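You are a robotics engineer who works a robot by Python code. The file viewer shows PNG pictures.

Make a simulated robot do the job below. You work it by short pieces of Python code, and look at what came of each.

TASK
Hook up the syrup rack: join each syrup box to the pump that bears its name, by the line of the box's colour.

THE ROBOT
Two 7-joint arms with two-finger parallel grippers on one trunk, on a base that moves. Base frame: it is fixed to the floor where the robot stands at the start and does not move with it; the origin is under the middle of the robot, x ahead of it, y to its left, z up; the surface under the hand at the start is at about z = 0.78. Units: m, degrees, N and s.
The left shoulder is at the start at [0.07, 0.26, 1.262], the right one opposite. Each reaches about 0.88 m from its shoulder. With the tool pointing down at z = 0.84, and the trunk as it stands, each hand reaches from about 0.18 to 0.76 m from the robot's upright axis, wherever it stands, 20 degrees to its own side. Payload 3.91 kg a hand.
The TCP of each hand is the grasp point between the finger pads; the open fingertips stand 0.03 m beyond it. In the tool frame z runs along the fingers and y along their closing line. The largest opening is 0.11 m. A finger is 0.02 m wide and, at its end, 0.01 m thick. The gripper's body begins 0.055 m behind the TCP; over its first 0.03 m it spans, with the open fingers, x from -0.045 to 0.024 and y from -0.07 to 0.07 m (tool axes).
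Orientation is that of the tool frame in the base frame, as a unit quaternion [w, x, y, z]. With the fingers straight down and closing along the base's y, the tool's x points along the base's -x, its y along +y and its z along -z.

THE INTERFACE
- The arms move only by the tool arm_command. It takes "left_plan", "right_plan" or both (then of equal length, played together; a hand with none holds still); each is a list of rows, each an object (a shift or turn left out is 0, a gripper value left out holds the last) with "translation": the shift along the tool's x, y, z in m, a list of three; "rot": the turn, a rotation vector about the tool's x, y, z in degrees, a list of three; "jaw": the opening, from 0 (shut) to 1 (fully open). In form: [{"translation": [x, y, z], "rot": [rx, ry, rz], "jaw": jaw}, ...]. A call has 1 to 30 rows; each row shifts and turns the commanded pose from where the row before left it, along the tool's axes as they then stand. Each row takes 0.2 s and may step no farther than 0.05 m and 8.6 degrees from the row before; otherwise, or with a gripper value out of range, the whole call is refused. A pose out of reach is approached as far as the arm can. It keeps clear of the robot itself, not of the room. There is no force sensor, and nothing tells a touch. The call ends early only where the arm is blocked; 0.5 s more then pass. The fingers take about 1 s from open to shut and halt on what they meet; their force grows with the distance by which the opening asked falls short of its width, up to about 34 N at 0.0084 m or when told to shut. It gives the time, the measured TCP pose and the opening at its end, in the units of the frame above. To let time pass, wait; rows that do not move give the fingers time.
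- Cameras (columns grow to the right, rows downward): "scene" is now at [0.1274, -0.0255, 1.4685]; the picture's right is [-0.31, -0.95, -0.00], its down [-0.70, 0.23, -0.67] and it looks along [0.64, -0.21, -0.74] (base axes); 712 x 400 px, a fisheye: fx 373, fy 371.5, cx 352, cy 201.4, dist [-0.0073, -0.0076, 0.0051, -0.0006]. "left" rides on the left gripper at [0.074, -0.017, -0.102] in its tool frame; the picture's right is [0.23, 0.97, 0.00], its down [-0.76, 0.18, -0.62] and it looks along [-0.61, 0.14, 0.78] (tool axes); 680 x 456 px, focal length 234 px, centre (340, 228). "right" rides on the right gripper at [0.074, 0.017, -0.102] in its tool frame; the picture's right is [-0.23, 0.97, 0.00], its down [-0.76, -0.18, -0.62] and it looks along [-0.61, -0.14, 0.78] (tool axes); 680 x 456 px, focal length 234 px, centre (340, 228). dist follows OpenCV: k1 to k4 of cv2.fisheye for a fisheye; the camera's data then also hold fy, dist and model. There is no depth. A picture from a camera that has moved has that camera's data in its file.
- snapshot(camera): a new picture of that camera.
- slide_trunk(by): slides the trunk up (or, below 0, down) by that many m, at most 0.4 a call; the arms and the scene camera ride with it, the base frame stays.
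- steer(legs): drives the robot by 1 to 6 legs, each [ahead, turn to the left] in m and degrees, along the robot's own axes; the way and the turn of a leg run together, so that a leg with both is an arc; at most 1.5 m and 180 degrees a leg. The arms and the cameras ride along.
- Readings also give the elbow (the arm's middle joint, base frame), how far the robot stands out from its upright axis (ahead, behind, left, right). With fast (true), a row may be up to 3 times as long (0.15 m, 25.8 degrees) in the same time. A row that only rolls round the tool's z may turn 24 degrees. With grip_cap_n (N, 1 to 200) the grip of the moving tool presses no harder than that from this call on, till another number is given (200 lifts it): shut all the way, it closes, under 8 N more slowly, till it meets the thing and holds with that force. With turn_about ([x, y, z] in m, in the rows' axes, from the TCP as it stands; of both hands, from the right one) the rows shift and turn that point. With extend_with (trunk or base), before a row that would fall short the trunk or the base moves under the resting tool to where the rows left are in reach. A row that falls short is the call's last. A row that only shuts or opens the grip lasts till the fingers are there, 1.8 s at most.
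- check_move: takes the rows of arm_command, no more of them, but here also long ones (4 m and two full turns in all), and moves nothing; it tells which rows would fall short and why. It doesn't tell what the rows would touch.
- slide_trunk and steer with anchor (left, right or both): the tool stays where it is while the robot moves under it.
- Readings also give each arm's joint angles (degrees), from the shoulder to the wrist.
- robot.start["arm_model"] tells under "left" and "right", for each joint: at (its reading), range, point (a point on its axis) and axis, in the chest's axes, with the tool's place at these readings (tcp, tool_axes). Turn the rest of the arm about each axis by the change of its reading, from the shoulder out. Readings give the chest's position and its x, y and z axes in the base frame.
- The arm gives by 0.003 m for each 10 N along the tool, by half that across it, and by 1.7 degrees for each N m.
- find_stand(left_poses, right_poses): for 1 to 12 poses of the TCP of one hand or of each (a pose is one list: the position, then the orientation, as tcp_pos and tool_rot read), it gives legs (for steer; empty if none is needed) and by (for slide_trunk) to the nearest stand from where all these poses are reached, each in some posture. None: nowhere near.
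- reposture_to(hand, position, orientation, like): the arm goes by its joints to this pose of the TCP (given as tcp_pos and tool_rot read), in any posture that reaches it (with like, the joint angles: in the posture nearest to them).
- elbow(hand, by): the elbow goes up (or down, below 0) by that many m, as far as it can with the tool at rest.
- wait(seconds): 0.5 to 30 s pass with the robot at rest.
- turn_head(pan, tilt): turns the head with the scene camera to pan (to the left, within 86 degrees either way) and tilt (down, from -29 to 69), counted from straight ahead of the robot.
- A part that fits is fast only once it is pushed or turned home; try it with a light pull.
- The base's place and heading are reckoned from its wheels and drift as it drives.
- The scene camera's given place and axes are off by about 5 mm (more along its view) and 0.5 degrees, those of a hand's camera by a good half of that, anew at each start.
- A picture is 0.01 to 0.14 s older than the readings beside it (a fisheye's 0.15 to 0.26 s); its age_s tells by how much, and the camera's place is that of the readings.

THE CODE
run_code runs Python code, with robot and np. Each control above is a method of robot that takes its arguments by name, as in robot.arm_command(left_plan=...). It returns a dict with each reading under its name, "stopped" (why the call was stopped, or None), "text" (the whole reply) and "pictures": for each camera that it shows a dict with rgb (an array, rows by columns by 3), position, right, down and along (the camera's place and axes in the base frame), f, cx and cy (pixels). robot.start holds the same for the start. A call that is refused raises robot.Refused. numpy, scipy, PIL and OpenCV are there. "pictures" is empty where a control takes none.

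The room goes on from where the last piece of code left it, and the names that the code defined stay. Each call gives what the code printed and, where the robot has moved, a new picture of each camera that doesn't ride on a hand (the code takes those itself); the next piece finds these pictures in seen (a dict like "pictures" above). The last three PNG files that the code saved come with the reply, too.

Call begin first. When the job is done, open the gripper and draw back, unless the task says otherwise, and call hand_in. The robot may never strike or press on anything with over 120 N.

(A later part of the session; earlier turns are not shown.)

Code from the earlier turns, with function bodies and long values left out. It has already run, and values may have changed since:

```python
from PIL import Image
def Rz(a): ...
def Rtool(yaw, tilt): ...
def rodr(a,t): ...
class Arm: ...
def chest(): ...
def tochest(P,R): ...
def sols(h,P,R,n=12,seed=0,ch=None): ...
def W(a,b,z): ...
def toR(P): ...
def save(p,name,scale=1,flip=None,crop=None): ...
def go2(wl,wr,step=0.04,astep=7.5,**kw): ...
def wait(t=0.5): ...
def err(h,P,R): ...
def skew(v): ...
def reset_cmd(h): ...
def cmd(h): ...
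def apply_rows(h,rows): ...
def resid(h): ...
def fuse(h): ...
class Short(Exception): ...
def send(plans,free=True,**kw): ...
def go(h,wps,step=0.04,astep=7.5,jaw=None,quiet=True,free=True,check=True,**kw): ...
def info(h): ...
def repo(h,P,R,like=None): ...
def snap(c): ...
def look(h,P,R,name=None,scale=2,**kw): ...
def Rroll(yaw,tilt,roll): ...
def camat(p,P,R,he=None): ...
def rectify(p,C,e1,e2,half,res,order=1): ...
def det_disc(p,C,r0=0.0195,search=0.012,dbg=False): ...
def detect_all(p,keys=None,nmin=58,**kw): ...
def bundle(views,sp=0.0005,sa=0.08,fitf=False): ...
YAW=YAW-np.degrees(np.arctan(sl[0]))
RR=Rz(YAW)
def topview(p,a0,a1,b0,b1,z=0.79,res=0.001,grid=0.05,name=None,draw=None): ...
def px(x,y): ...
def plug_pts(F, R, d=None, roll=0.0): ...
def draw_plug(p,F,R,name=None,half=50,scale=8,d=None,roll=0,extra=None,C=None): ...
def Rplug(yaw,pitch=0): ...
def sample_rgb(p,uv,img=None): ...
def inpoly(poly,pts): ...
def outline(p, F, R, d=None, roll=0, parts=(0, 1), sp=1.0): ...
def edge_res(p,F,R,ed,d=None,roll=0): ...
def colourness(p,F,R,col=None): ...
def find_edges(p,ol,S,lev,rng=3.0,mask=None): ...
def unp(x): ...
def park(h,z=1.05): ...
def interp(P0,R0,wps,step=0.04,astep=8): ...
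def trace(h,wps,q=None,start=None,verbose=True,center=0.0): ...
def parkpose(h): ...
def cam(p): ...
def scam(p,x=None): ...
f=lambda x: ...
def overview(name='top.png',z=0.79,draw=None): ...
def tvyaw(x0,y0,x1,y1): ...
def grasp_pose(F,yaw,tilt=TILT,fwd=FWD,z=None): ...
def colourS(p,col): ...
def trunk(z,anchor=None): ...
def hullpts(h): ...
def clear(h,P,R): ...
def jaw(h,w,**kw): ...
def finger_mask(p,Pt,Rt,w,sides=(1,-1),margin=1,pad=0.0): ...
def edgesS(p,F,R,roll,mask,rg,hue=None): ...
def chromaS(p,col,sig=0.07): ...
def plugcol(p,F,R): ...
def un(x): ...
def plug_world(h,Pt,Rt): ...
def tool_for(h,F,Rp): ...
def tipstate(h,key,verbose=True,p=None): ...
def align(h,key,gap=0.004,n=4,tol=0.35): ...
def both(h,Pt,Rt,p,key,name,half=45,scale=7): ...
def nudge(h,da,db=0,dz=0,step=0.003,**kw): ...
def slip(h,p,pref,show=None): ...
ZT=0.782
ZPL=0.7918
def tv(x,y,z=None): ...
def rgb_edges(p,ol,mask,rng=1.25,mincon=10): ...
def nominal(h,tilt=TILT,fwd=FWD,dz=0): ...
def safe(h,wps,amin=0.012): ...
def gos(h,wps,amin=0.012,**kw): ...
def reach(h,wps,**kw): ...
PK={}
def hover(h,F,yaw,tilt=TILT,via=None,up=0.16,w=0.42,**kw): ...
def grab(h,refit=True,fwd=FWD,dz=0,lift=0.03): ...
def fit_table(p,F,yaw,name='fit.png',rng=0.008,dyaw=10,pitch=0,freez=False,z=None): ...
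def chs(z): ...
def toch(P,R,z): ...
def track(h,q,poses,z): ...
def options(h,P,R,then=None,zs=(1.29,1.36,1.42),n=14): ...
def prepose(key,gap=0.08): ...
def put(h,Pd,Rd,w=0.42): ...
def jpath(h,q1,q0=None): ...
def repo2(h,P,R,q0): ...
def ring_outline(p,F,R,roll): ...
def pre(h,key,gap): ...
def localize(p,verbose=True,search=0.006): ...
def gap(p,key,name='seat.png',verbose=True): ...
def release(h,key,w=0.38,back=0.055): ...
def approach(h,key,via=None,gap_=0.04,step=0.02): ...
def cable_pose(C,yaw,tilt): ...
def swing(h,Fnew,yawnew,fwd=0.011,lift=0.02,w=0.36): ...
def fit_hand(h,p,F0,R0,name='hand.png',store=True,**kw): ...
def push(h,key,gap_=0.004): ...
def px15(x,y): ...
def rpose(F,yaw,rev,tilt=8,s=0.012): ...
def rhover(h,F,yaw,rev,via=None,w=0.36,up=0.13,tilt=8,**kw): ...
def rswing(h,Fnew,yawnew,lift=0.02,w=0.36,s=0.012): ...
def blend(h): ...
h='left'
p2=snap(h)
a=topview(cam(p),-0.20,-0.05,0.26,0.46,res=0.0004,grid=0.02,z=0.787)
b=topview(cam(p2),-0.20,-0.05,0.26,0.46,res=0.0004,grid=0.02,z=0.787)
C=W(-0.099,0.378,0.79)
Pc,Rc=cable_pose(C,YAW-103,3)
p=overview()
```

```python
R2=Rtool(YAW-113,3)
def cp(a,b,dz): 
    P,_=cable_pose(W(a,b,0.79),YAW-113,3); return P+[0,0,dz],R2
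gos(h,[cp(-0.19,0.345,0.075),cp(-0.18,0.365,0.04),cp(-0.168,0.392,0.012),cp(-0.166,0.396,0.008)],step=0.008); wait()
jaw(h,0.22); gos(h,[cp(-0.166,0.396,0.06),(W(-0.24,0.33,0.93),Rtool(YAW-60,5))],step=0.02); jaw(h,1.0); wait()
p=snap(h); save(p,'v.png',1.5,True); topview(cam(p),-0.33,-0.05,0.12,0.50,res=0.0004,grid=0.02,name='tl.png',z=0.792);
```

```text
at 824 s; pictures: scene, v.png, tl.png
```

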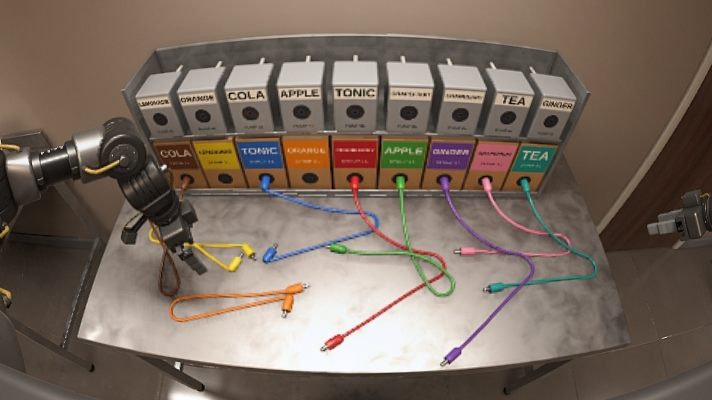

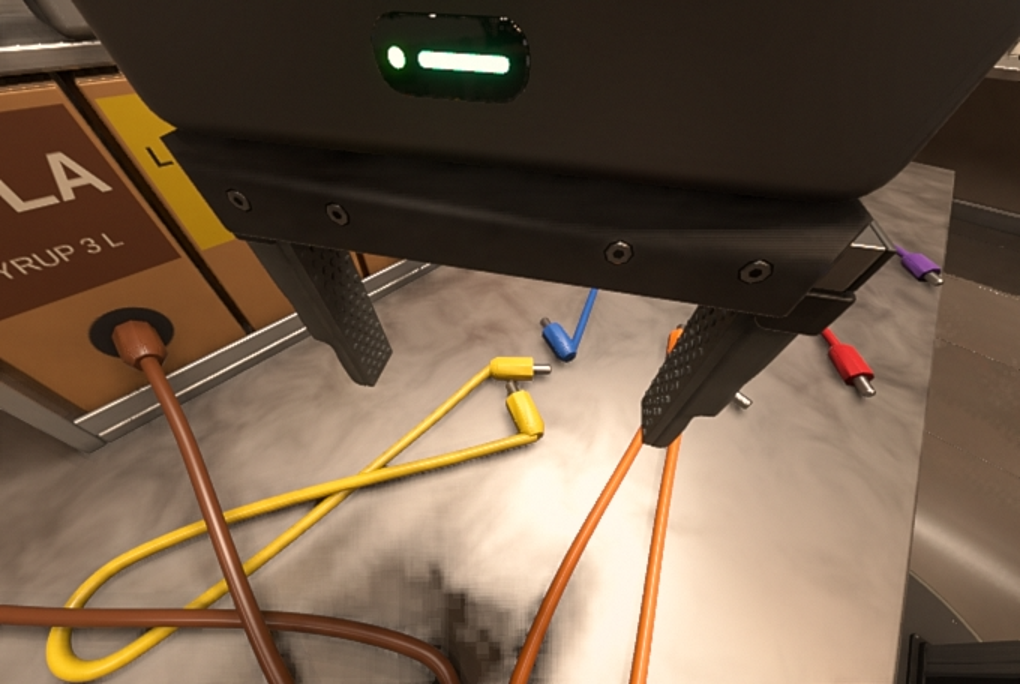

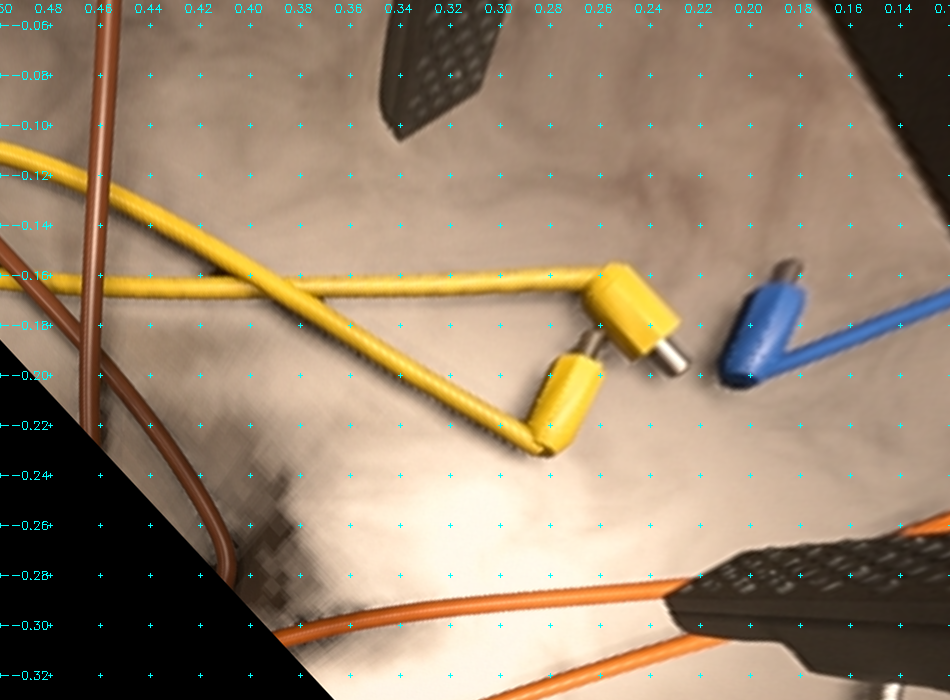

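```python
hover(h,W(-0.194,0.267,ZPL),YAW-28,up=0.10,w=0.38,rng=0.005)
```

```text
left cmd [-0.2188  0.2799  0.86  ] res [-0.9 -1.3  0.1] [ 0.2  0.  -0.1] w 0.0415 J [61.6, 51.3, -99.2, 103.2, -29.1, -30.0, 93.1]
plug [-0.1982  0.269   0.7918] yaw -26.1 pitch 0.8 roll 3 moved [-4.2  2.  -0. ] res 0.21 n 113
at 827 s; pictures: scene, v.png, fit.png
```

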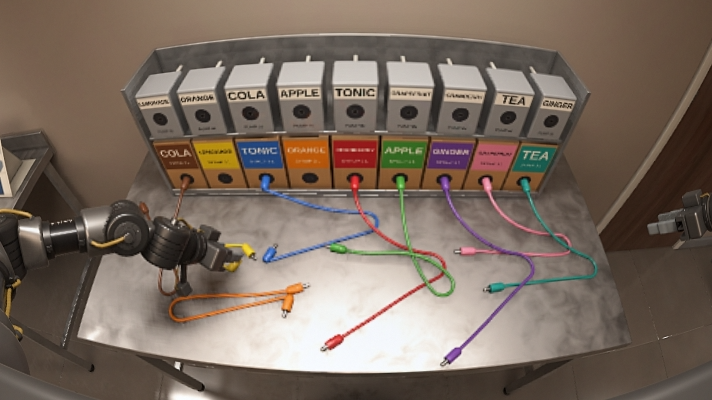

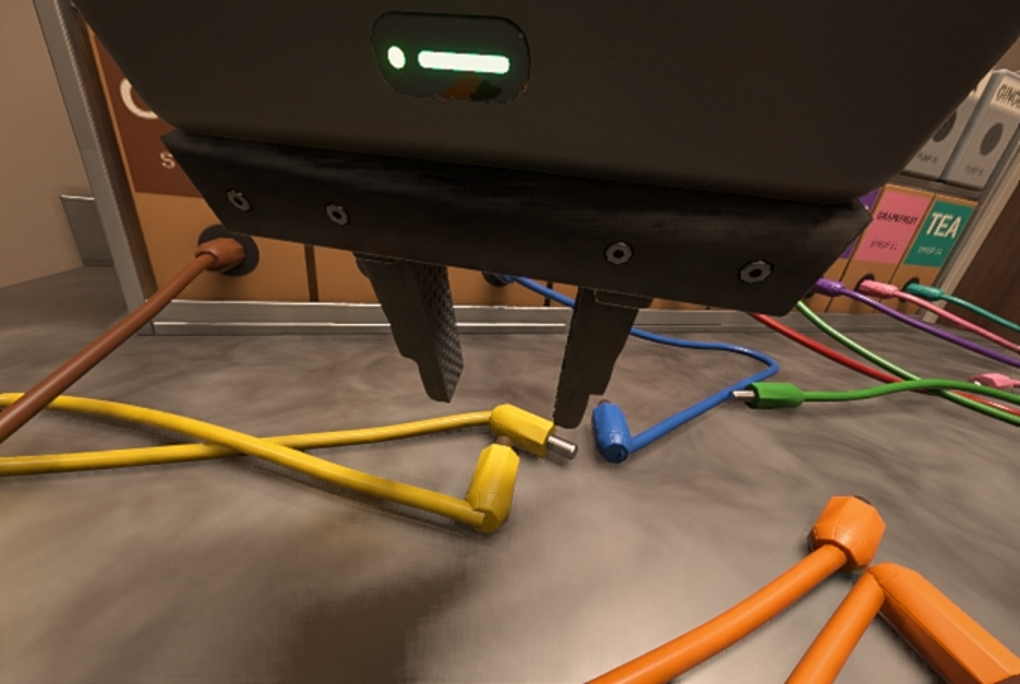

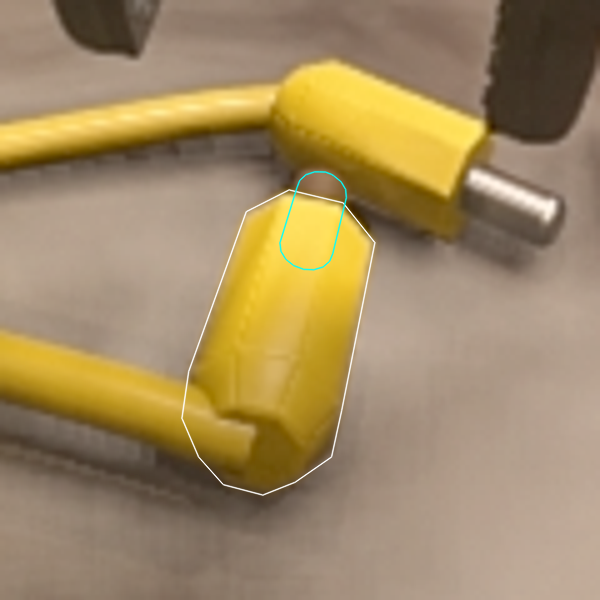

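```python
p=grab(h)
gos(h,[(W(-0.24,0.22,0.92),Rtool(YAW-40,30)),(W(-0.22,0.17,1.05),Rtool(YAW-40,30))],step=0.015); wait(1); info(h)
print(slip(h,snap(h),PK[h]['p']))
p=scam(snap('scene')); save(p,'s.png',1.8); save(snap('right'),'r.png',1.5,True)
```

```text
plug [-0.1969  0.2689  0.7918] yaw -26.3 pitch 1.9 roll 0 moved [ 1.3 -0.1 -0. ] res 0.24 n 109
left cmd [-0.2222  0.2812  0.8151] res [-1.4 -0.3  1.3] [ 0.1  0.1 -0.1] w 0.0415 J [57.3, 48.7, -101.3, 97.3, -22.1, -29.6, 90.0]
width 0.0184
inhand init [-1.5  1.5] final [ 0.6  0.9 -2.9  1.2 -0.6  2.2] tip [ 0.6  1.2 -3. ] n 74 34 res 0.61
left cmd [-0.2197  0.1703  1.0501] res [1.6 1.2 0.6] [-0.1  0.2  0.1] w 0.0184 J [87.2, 41.7, -94.4, 120.9, -60.5, -22.5, 122.4]
{'c': 0.28, 'du': 0.25, 'dv': 0.375, 'mm': -0.2}
at 837 s; pictures: scene, hand.png, s.png, r.png
```

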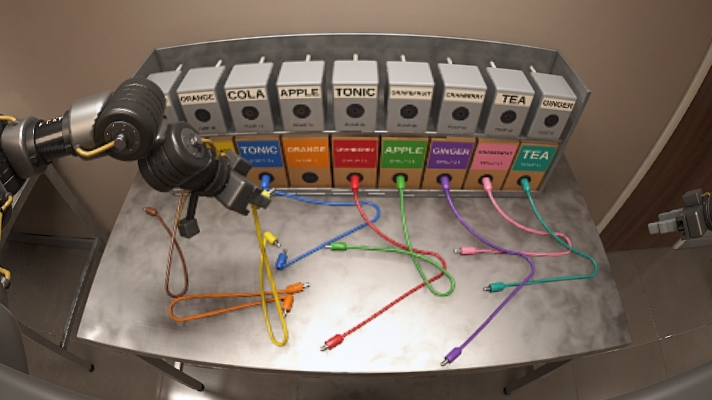

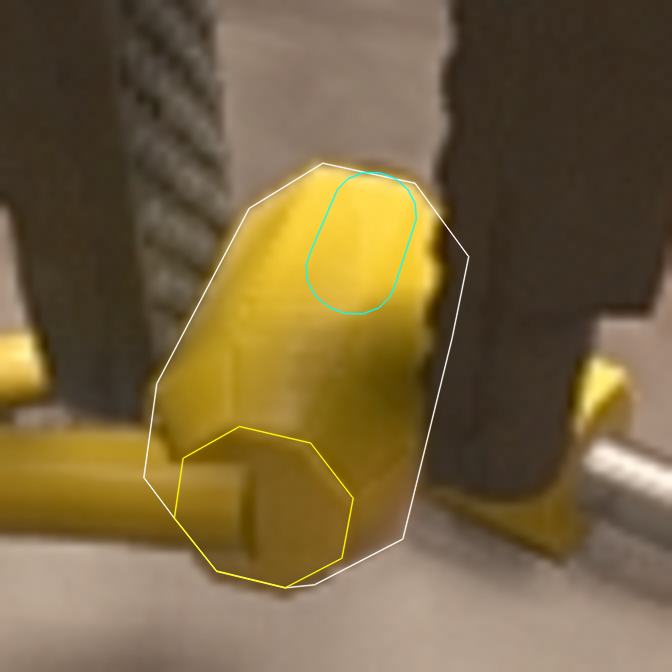

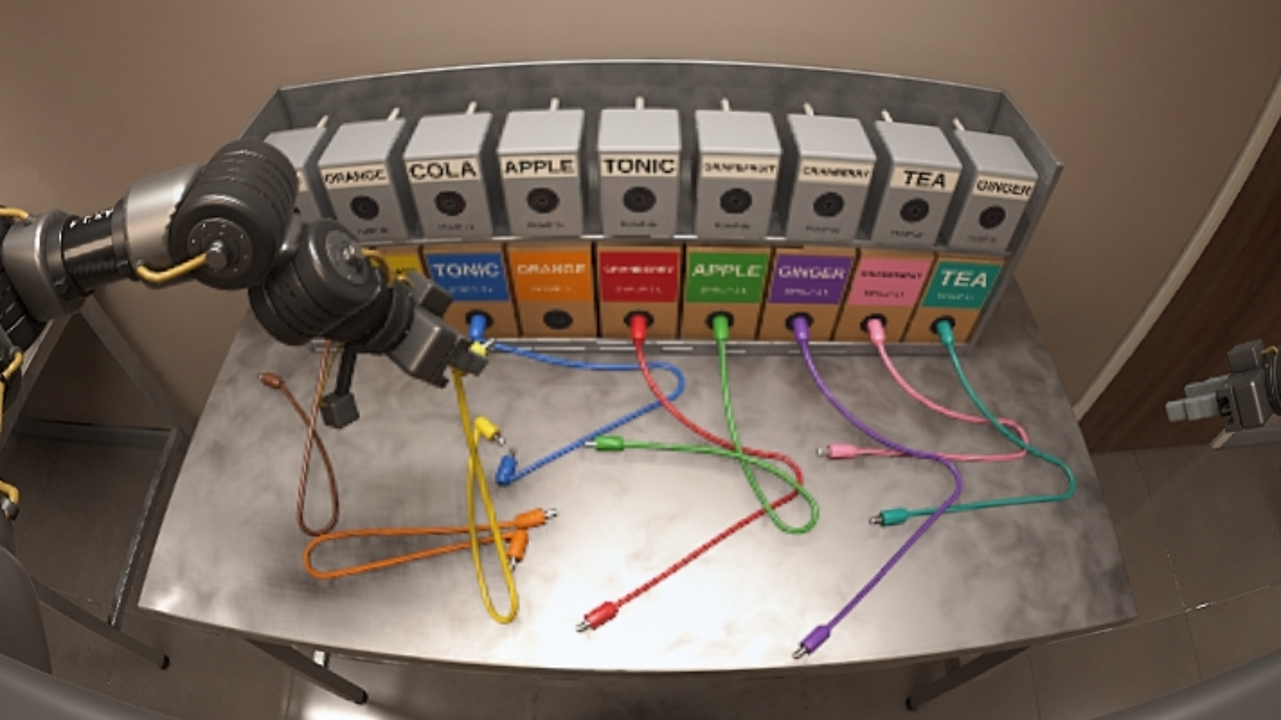

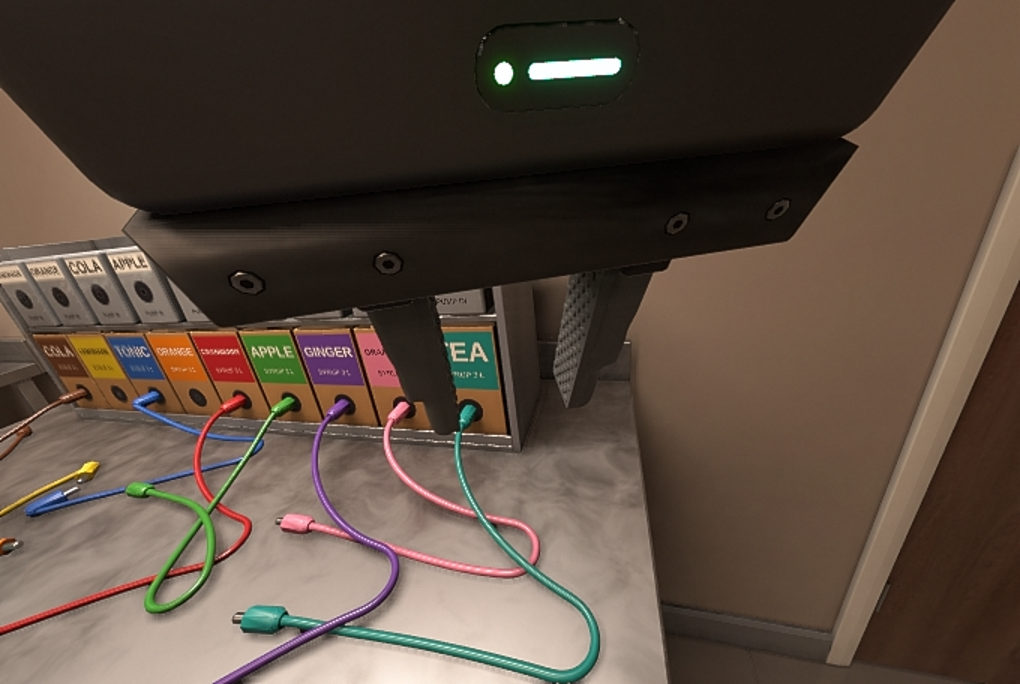

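```python
approach(h,'B2',via=[(W(-0.17,0.30,0.97),Rtool(YAW-15,30))])
```

```text
left cmd [-0.0835  0.3297  0.8771] res [ 0.   0.4 -0.2] [-0.2 -0.1 -0.2] w 0.0184 J [69.2, 39.4, -97.3, 76.3, -39.4, -25.1, 115.1]
{'c': 0.2, 'du': -0.25, 'dv': -0.375, 'mm': 0.2}
inhand init [-2.  0.] final [ 0.6  0.6 -2.6 -0.4  0.7  0.6] tip [ 0.6  0.5 -2.4] n 75 34 res 0.47
B2 tip mm [-40.2  -0.6  -0.3] yaw -0.3 pitch 0.1 true-cmd [-0.3 -0.4 -0.4] read-cmd [ 0.   0.4 -0.2] ['B1', 'B3', 'B4'] w 0.0184
inhand init [-1.5  1.5] final [ 0.6  0.9 -2.9  1.2 -0.6  2.2] tip [ 0.6  1.2 -3. ] n 74 34 res 0.61
every row is in reach
at 841 s; pictures: scene, v.png, hand.png
```

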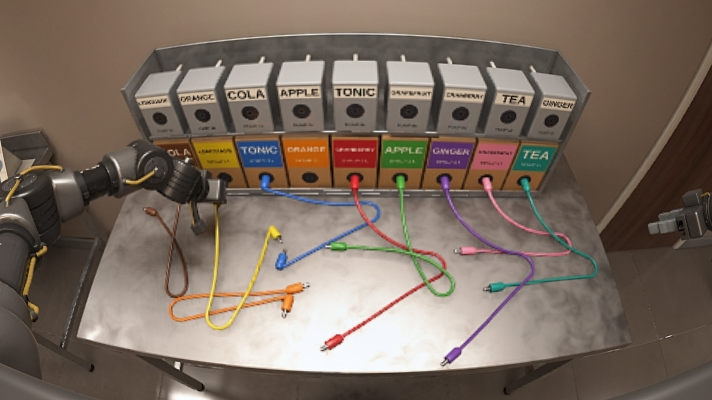

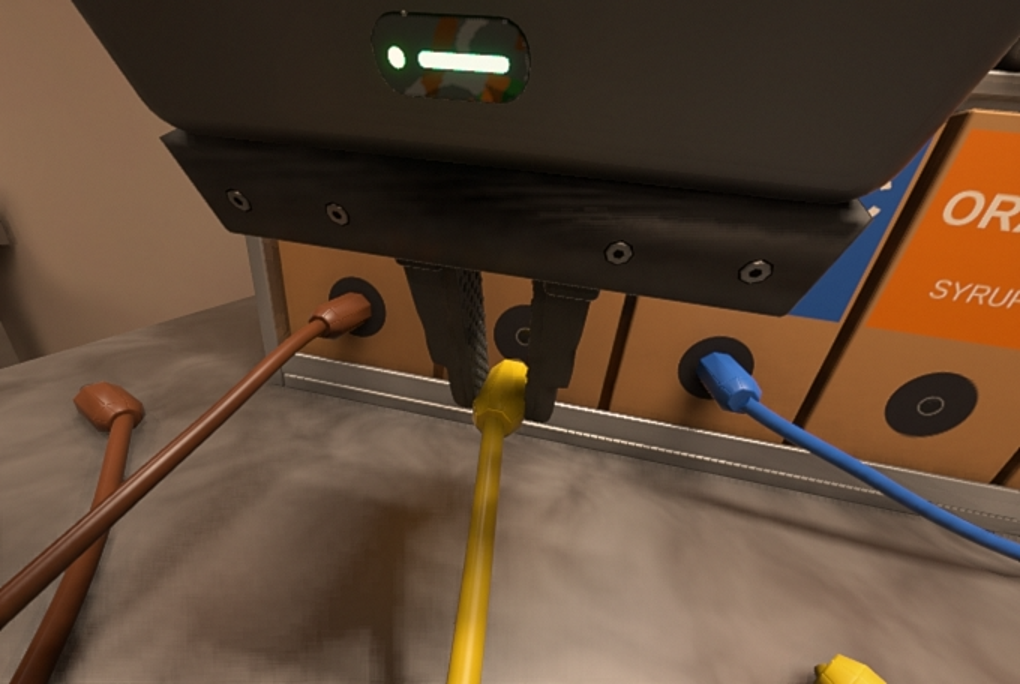

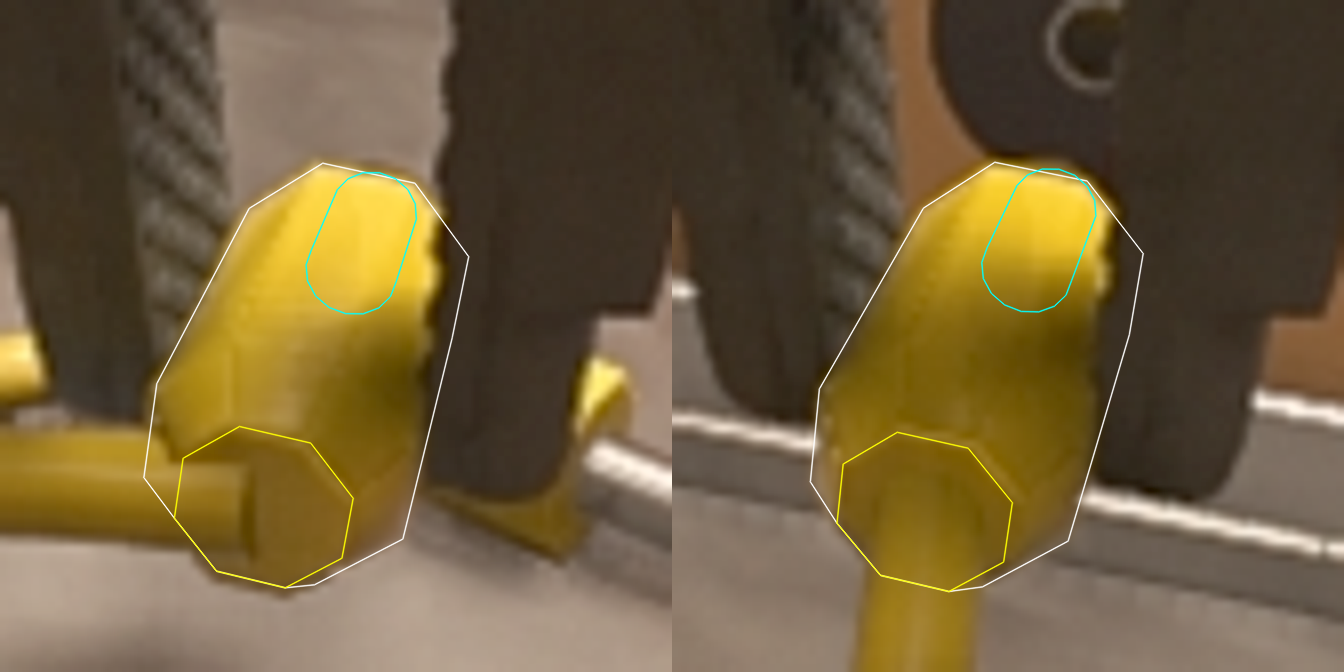

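```python
blend(h); ok=push(h,'B2'); print(ok)
if ok:
    p=release(h,'B2'); save(p,'v.png',1.5,True)
```

```text
inhand init [-1.5  1.5] final [ 0.6  0.9 -2.9  1.2 -0.6  2.2] tip [ 0.6  1.2 -3. ] n 74 34 res 0.61
inhand init [-2.  0.] final [ 0.6  0.6 -2.6 -0.4  0.7  0.6] tip [ 0.6  0.5 -2.4] n 75 34 res 0.47
B2 tip mm [-3.3 -0.4  1.5] yaw -0.1 pitch 0.1 true-cmd [ 0.6 -0.3  1.3] read-cmd [0.1 0.9 0.7] ['B1', 'B3'] w 0.0184
B2 tip mm [-3.3 -0.3 -0.1] yaw -0.1 pitch 0.1 true-cmd [ 1.3 -0.5  1. ] read-cmd [ 0.7 -0.6  1.3] ['B1', 'B3'] w 0.0184
   cmd 4.5 tip [3.8 0.1 0.1] lag 0.7 read 0.3 slip -0.5 0.73 ['B1', 'B3']
   cmd 12.0 tip [9.4 0.1 0. ] lag 2.6 read 2.2 slip 0.0 0.76 ['B1', 'B3']
   cmd 20.5 tip [12.3  0.2  0.1] lag 8.2 read 8.4 slip -0.1 0.79 ['B1', 'B3']
   cmd 22.2 tip [15.8 -0.  -0.1] lag 6.4 read 5.3 slip -0.2 0.79 ['B1', 'B3']
   cmd 23.9 tip [16.   0.1 -0.1] lag 7.9 read 6.7 slip -0.1 0.76 ['B1', 'B3']
   cmd 13.8 tip [16.  -0.  -0.1] lag -2.2 read -2.7 slip -0.2 0.68 ['B1', 'B3']
HOME at 16.0; after light pull 16.0
True
B2 gap -1.1 mm [ 0.5  0.  -0.3 -0.2 14. ] n 112 ['B1', 'B2', 'B3', 'B4']
at 856 s; pictures: scene, seat.png, v.png
```

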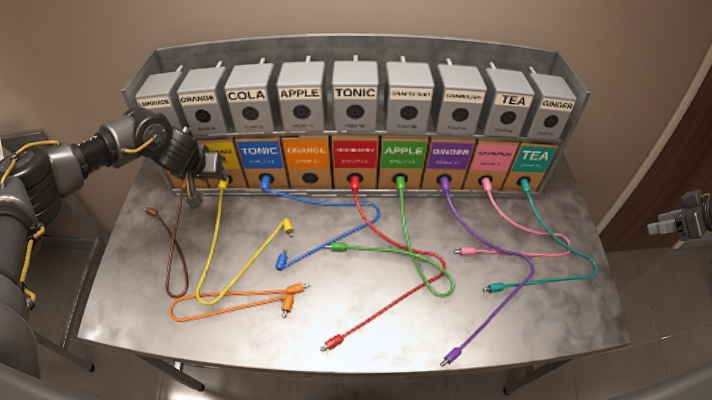

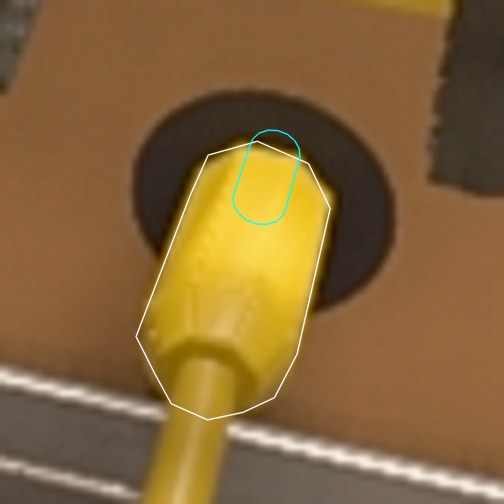

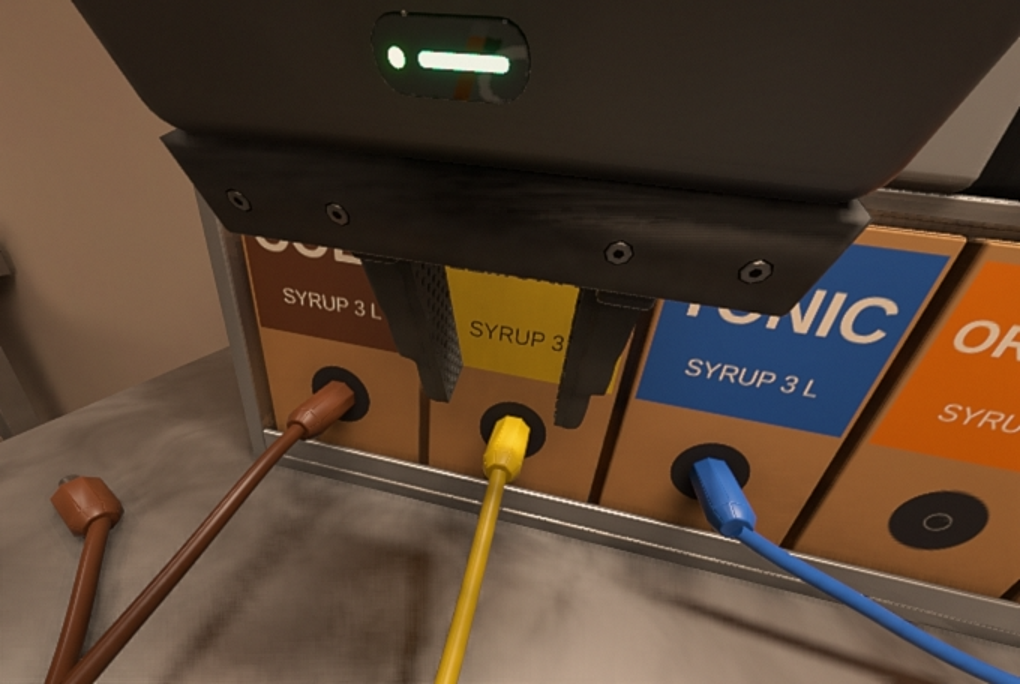

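```python
gos(h,[(W(-0.2,0.35,1.02),Rtool(YAW-10,30)),parkpose(h)]); wait(); p=overview()
gos(h,[(W(-0.20,0.19,0.99),Rtool(YAW-30,8)),(W(-0.17,0.16,0.93),Rtool(YAW-30,5))],jaw=1.0); wait(); info(h)
p=snap(h); save(p,'v.png',1.5,True); topview(cam(p),-0.30,-0.02,-0.06,0.34,res=0.0004,grid=0.02,name='tl.png',z=0.792);
```

```text
left cmd [-0.1703  0.1599  0.9301] res [-0.7 -0.3 -0.2] [-0.1 -0.1  0.1] w 0.11 J [83.8, 20.1, -106.5, 83.8, -66.4, -6.6, 122.8]
at 864 s; pictures: scene, top.png, v.png, tl.png
```

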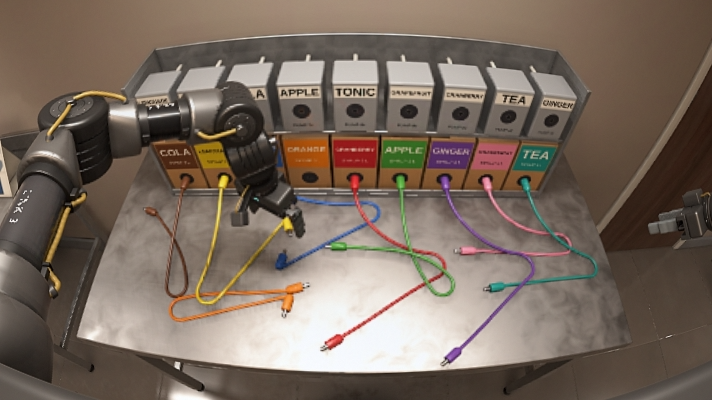

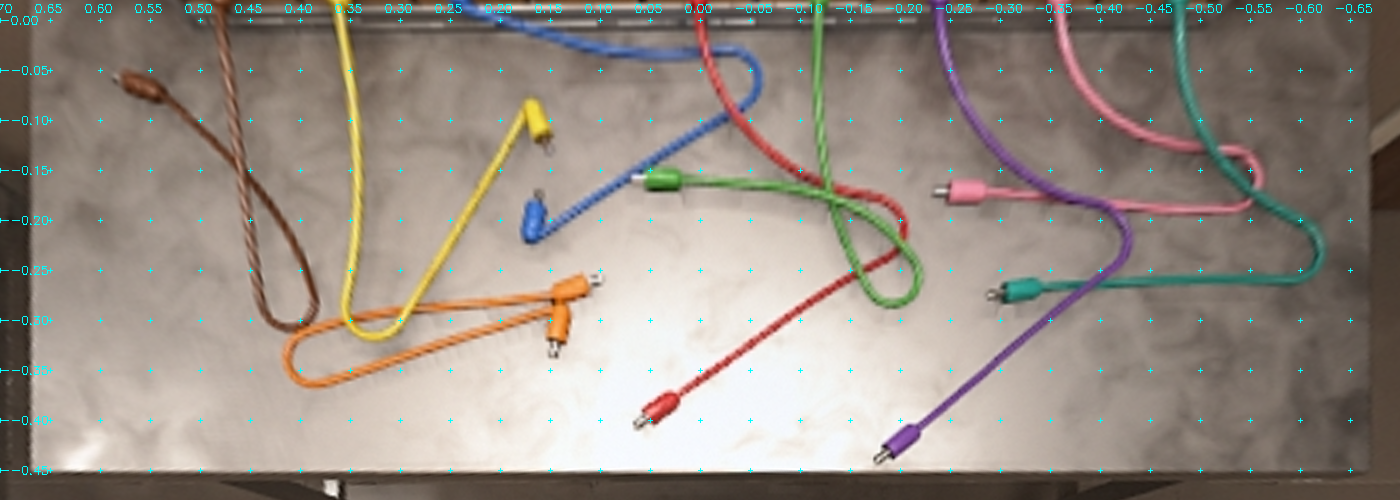

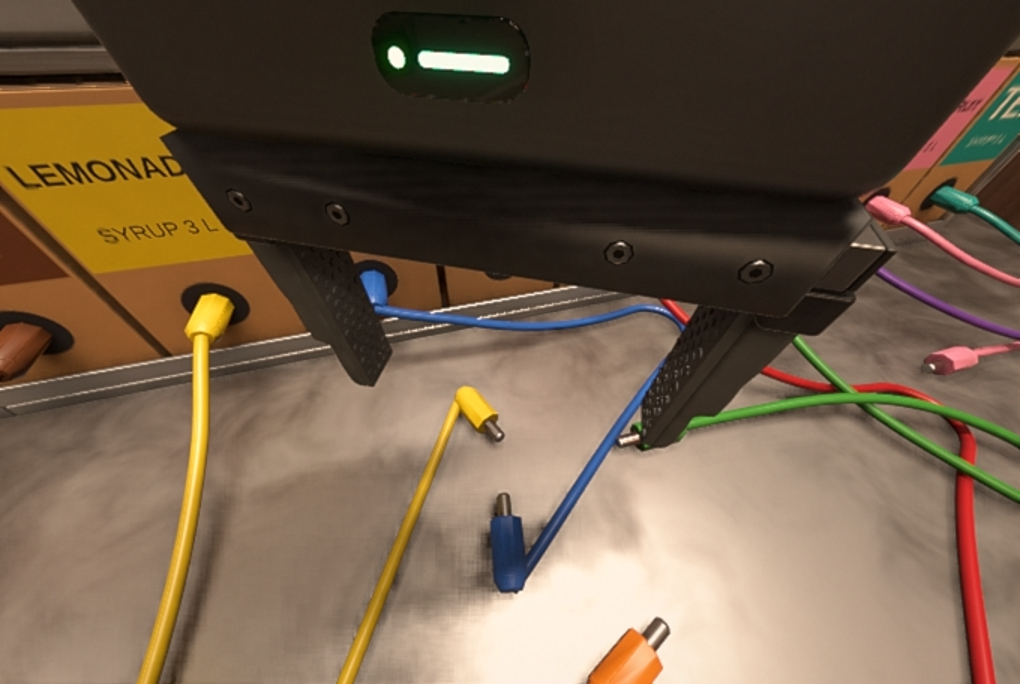

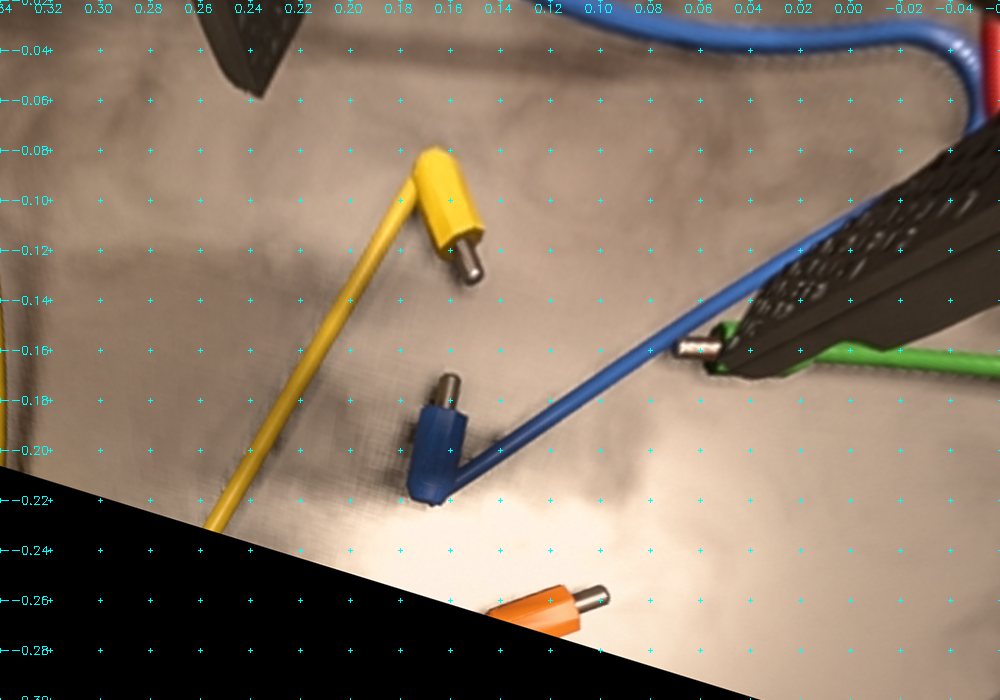

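```python
def cgrab(h,C,yaw,tilt=5,w=0.22,via=None):
    Pc,Rc=cable_pose(C,yaw,tilt)
    gos(h,(via or [])+[(Pc+[0,0,0.08],Rc),(Pc+[0,0,0.03],Rc)],jaw=w); wait(); info(h)
    p=snap(h); save(p,'v.png',1.5,True); c=toR(C); d=Rz(yaw)[:,0]; n=Rz(yaw)[:,1]; o=w*0.055; C0=np.array([C[0],C[1],0.786])
    dr=[(C0+s*n*k+e*d*0.01,C0+s*n*k-e*d*0.01) for s in(-1,1) for k in(o,o+0.01) for e in(1,)]
    topview(cam(p),c[0]-0.08,c[0]+0.08,c[1]-0.1,c[1]+0.1,res=0.0003,grid=0.02,z=0.786,name='tl.png',draw=dr)
    return Pc,Rc
Pc,Rc=cgrab(h,W(-0.128,0.1955,0.79),YAW-30)
```

```text
left cmd [-0.1297  0.1967  0.8445] res [0.7 0.3 0.5] [0.1 0.  0. ] w 0.0242 J [75.6, 16.3, -110.2, 60.9, -57.5, -2.3, 105.9]
at 866 s; pictures: scene, v.png, tl.png
```

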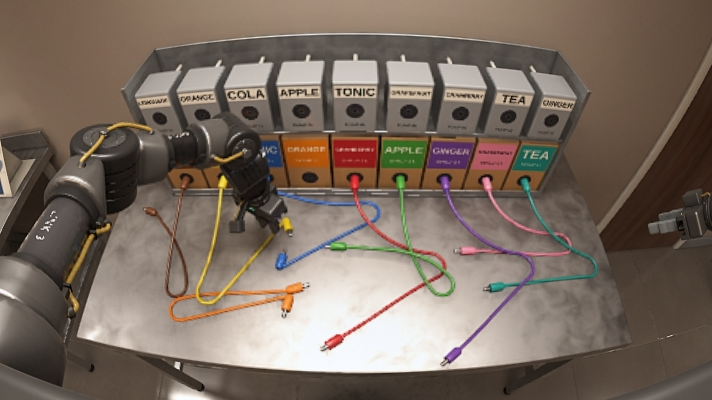

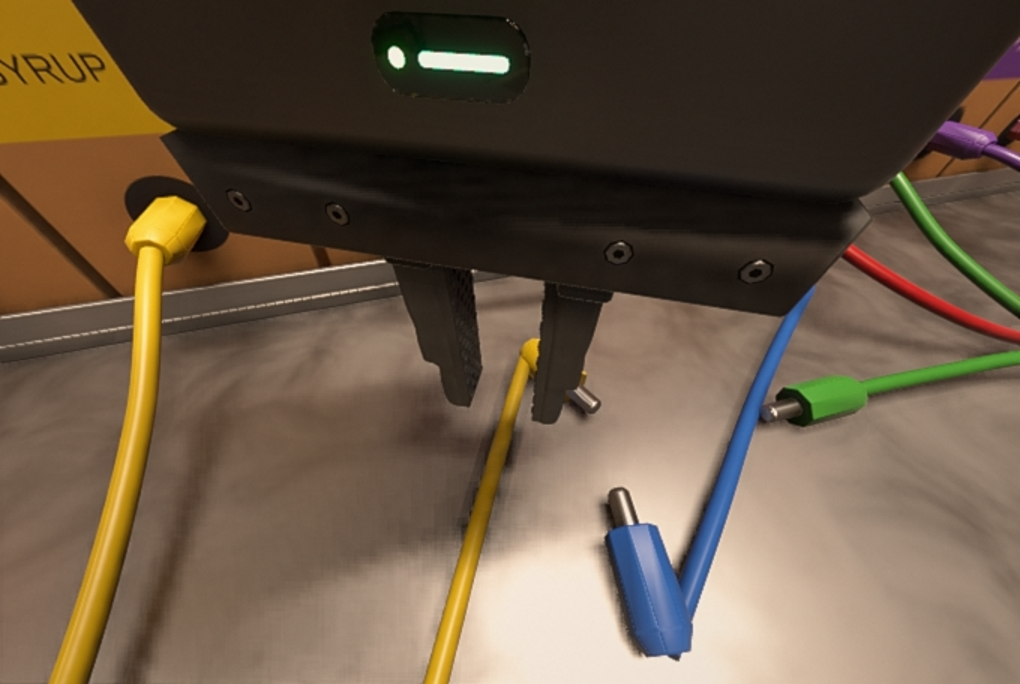

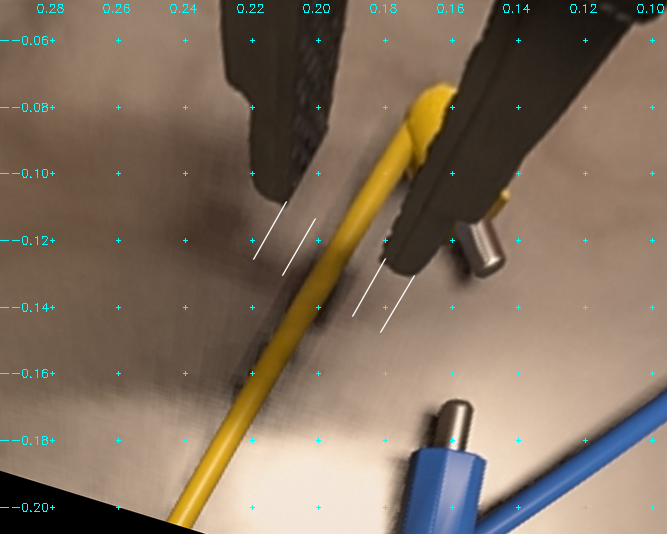

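```python
gos(h,[(Pc,Rc)],step=0.008); wait(); print('width',jaw(h,0))
gos(h,[(Pc+[0,0,0.03],Rc),(Pc+RR@[0.0,0.025,0.065],Rc)],step=0.012); wait(1)
save(snap(h),'v.png',1.5,True); save(snap('right'),'r.png',3,True,crop=(500,100,680,220))
```

```text
width 0.0063
at 872 s; pictures: scene, v.png, r.png
```

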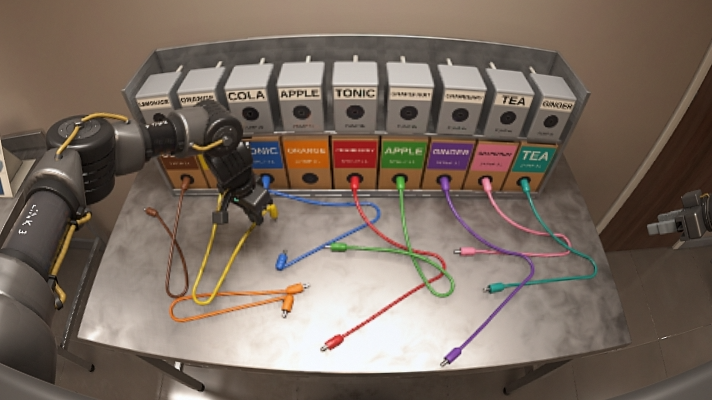

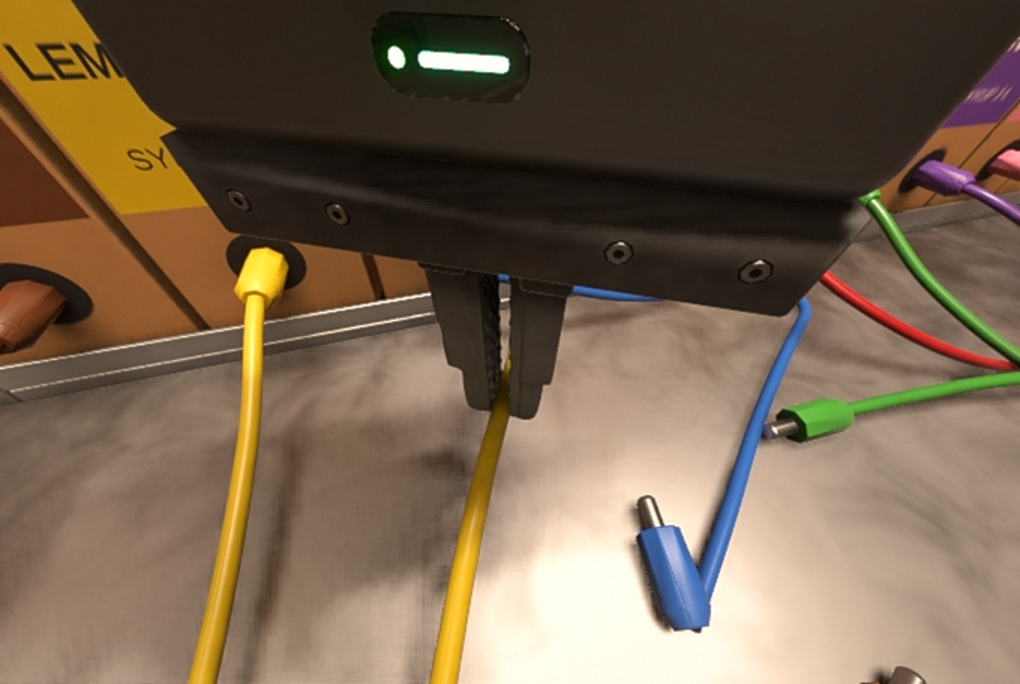

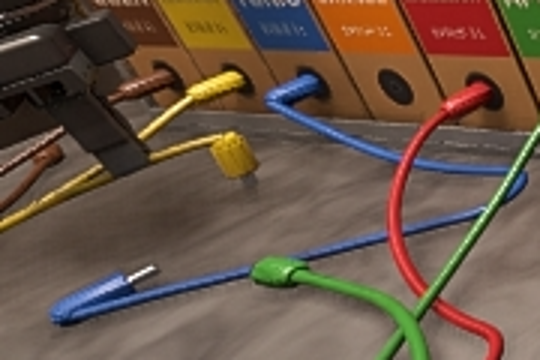

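```python
def laydown(h,back=0.062,d=None,w=0.22,up=0.06):
    P,R=cmd(h); t=np.arccos(-R[2,2]); z0=ZT+0.0015+0.03*np.cos(t)+0.01*abs(np.sin(t))
    if d is None: d=-R[:,0]*[1,1,0]; d=d/np.linalg.norm(d)
    wps=[]
    for dz,s in [(0.052,0),(0.044,0.2),(0.036,0.5),(0.024,0.75),(0.010,0.93),(0.003,1.0)]:
        Q=P-d*back*s; Q[2]=z0+dz; wps.append((Q,R))
    gos(h,wps,step=0.008); wait(); jaw(h,w); gos(h,[(Q+[0,0,up],R)],step=0.02); wait()
laydown(h)
p=snap(h); save(p,'v.png',1.5,True); p=overview()
```

```text
at 878 s; pictures: scene, v.png, top.png
```

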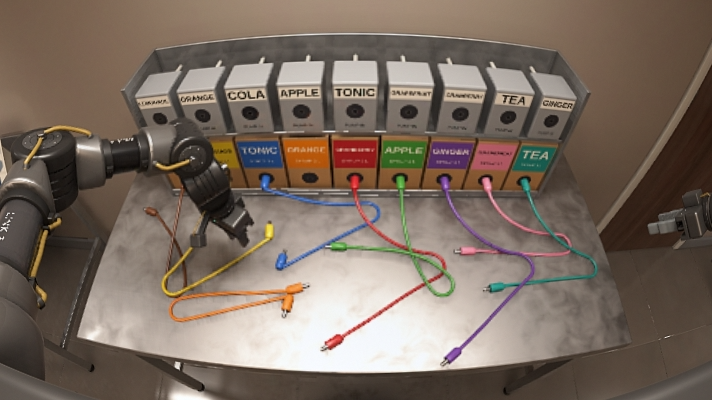

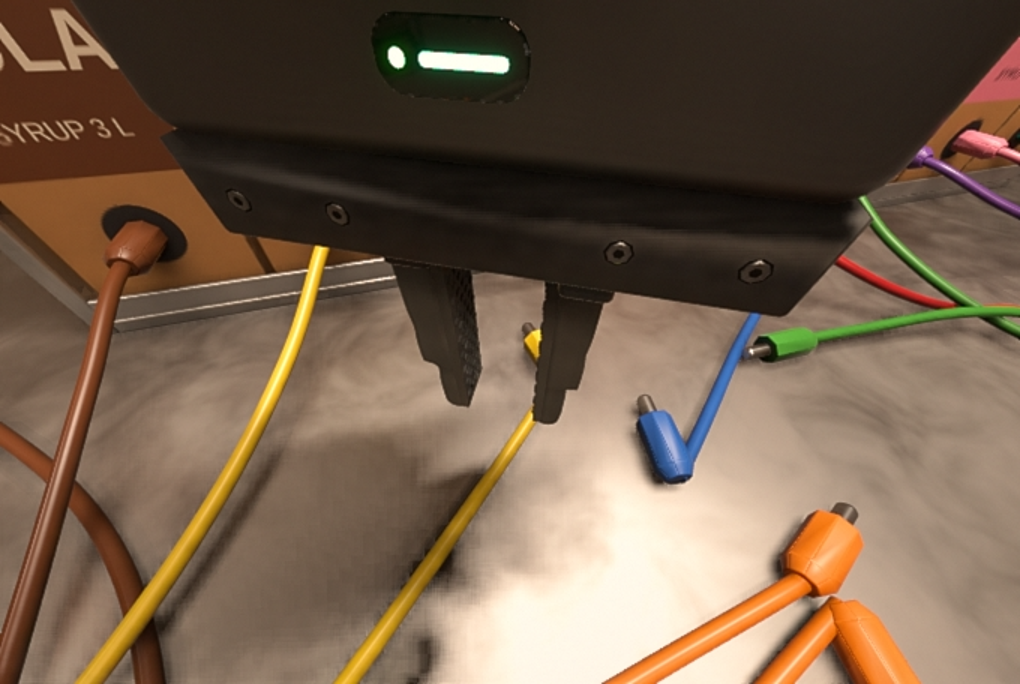

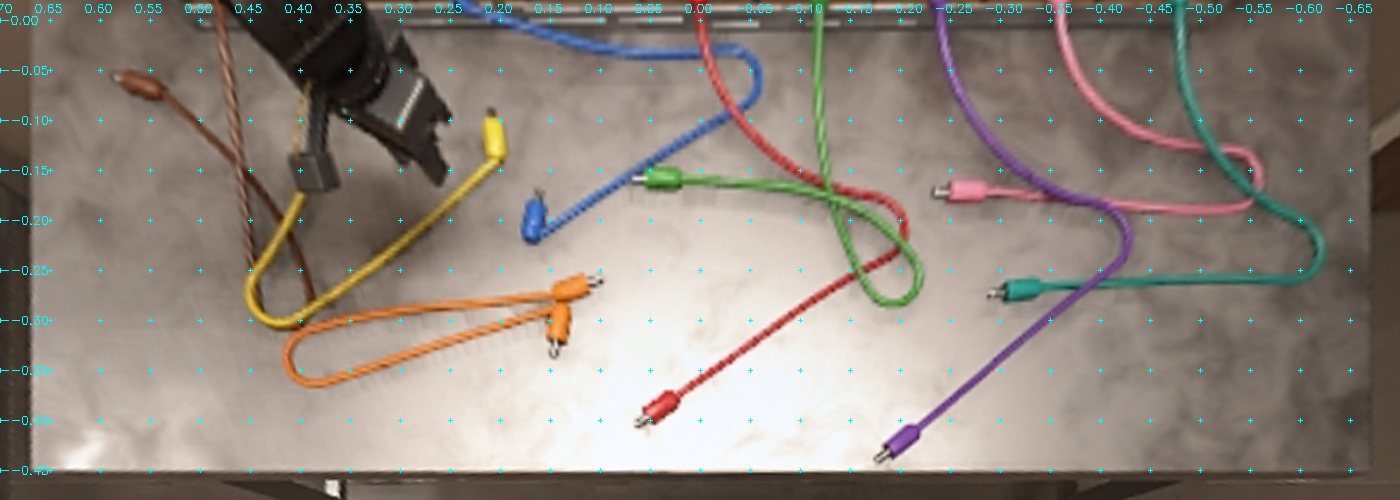

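```python
hover(h,tv(492,123),YAW+7,up=0.10,w=0.40)
print(reach(h,[(W(-0.18,0.25,0.95),Rtool(YAW,30)),(W(-0.16,0.40,1.07),Rtool(YAW,30)),prepose('P1',0.06),prepose('P1',-0.012)]))
print(clear(h,*prepose('P1',-0.004)))
```

```text
left cmd [-0.1307  0.2048  0.8602] res [-0.6 -0.5  0.2] [-0.1 -0.  -0.1] w 0.0434 J [70.6, 26.1, -105.2, 84.8, -47.4, -41.4, 145.5]
plug [-0.107   0.2053  0.7918] yaw 7.9 pitch -0.3 roll 3 moved [-4.  -2.7 -0. ] res 0.18 n 118
every row is in reach
(np.float64(0.012528856829700272), np.float64(0.30984613391789284))
at 881 s; pictures: scene, v.png, fit.png
```

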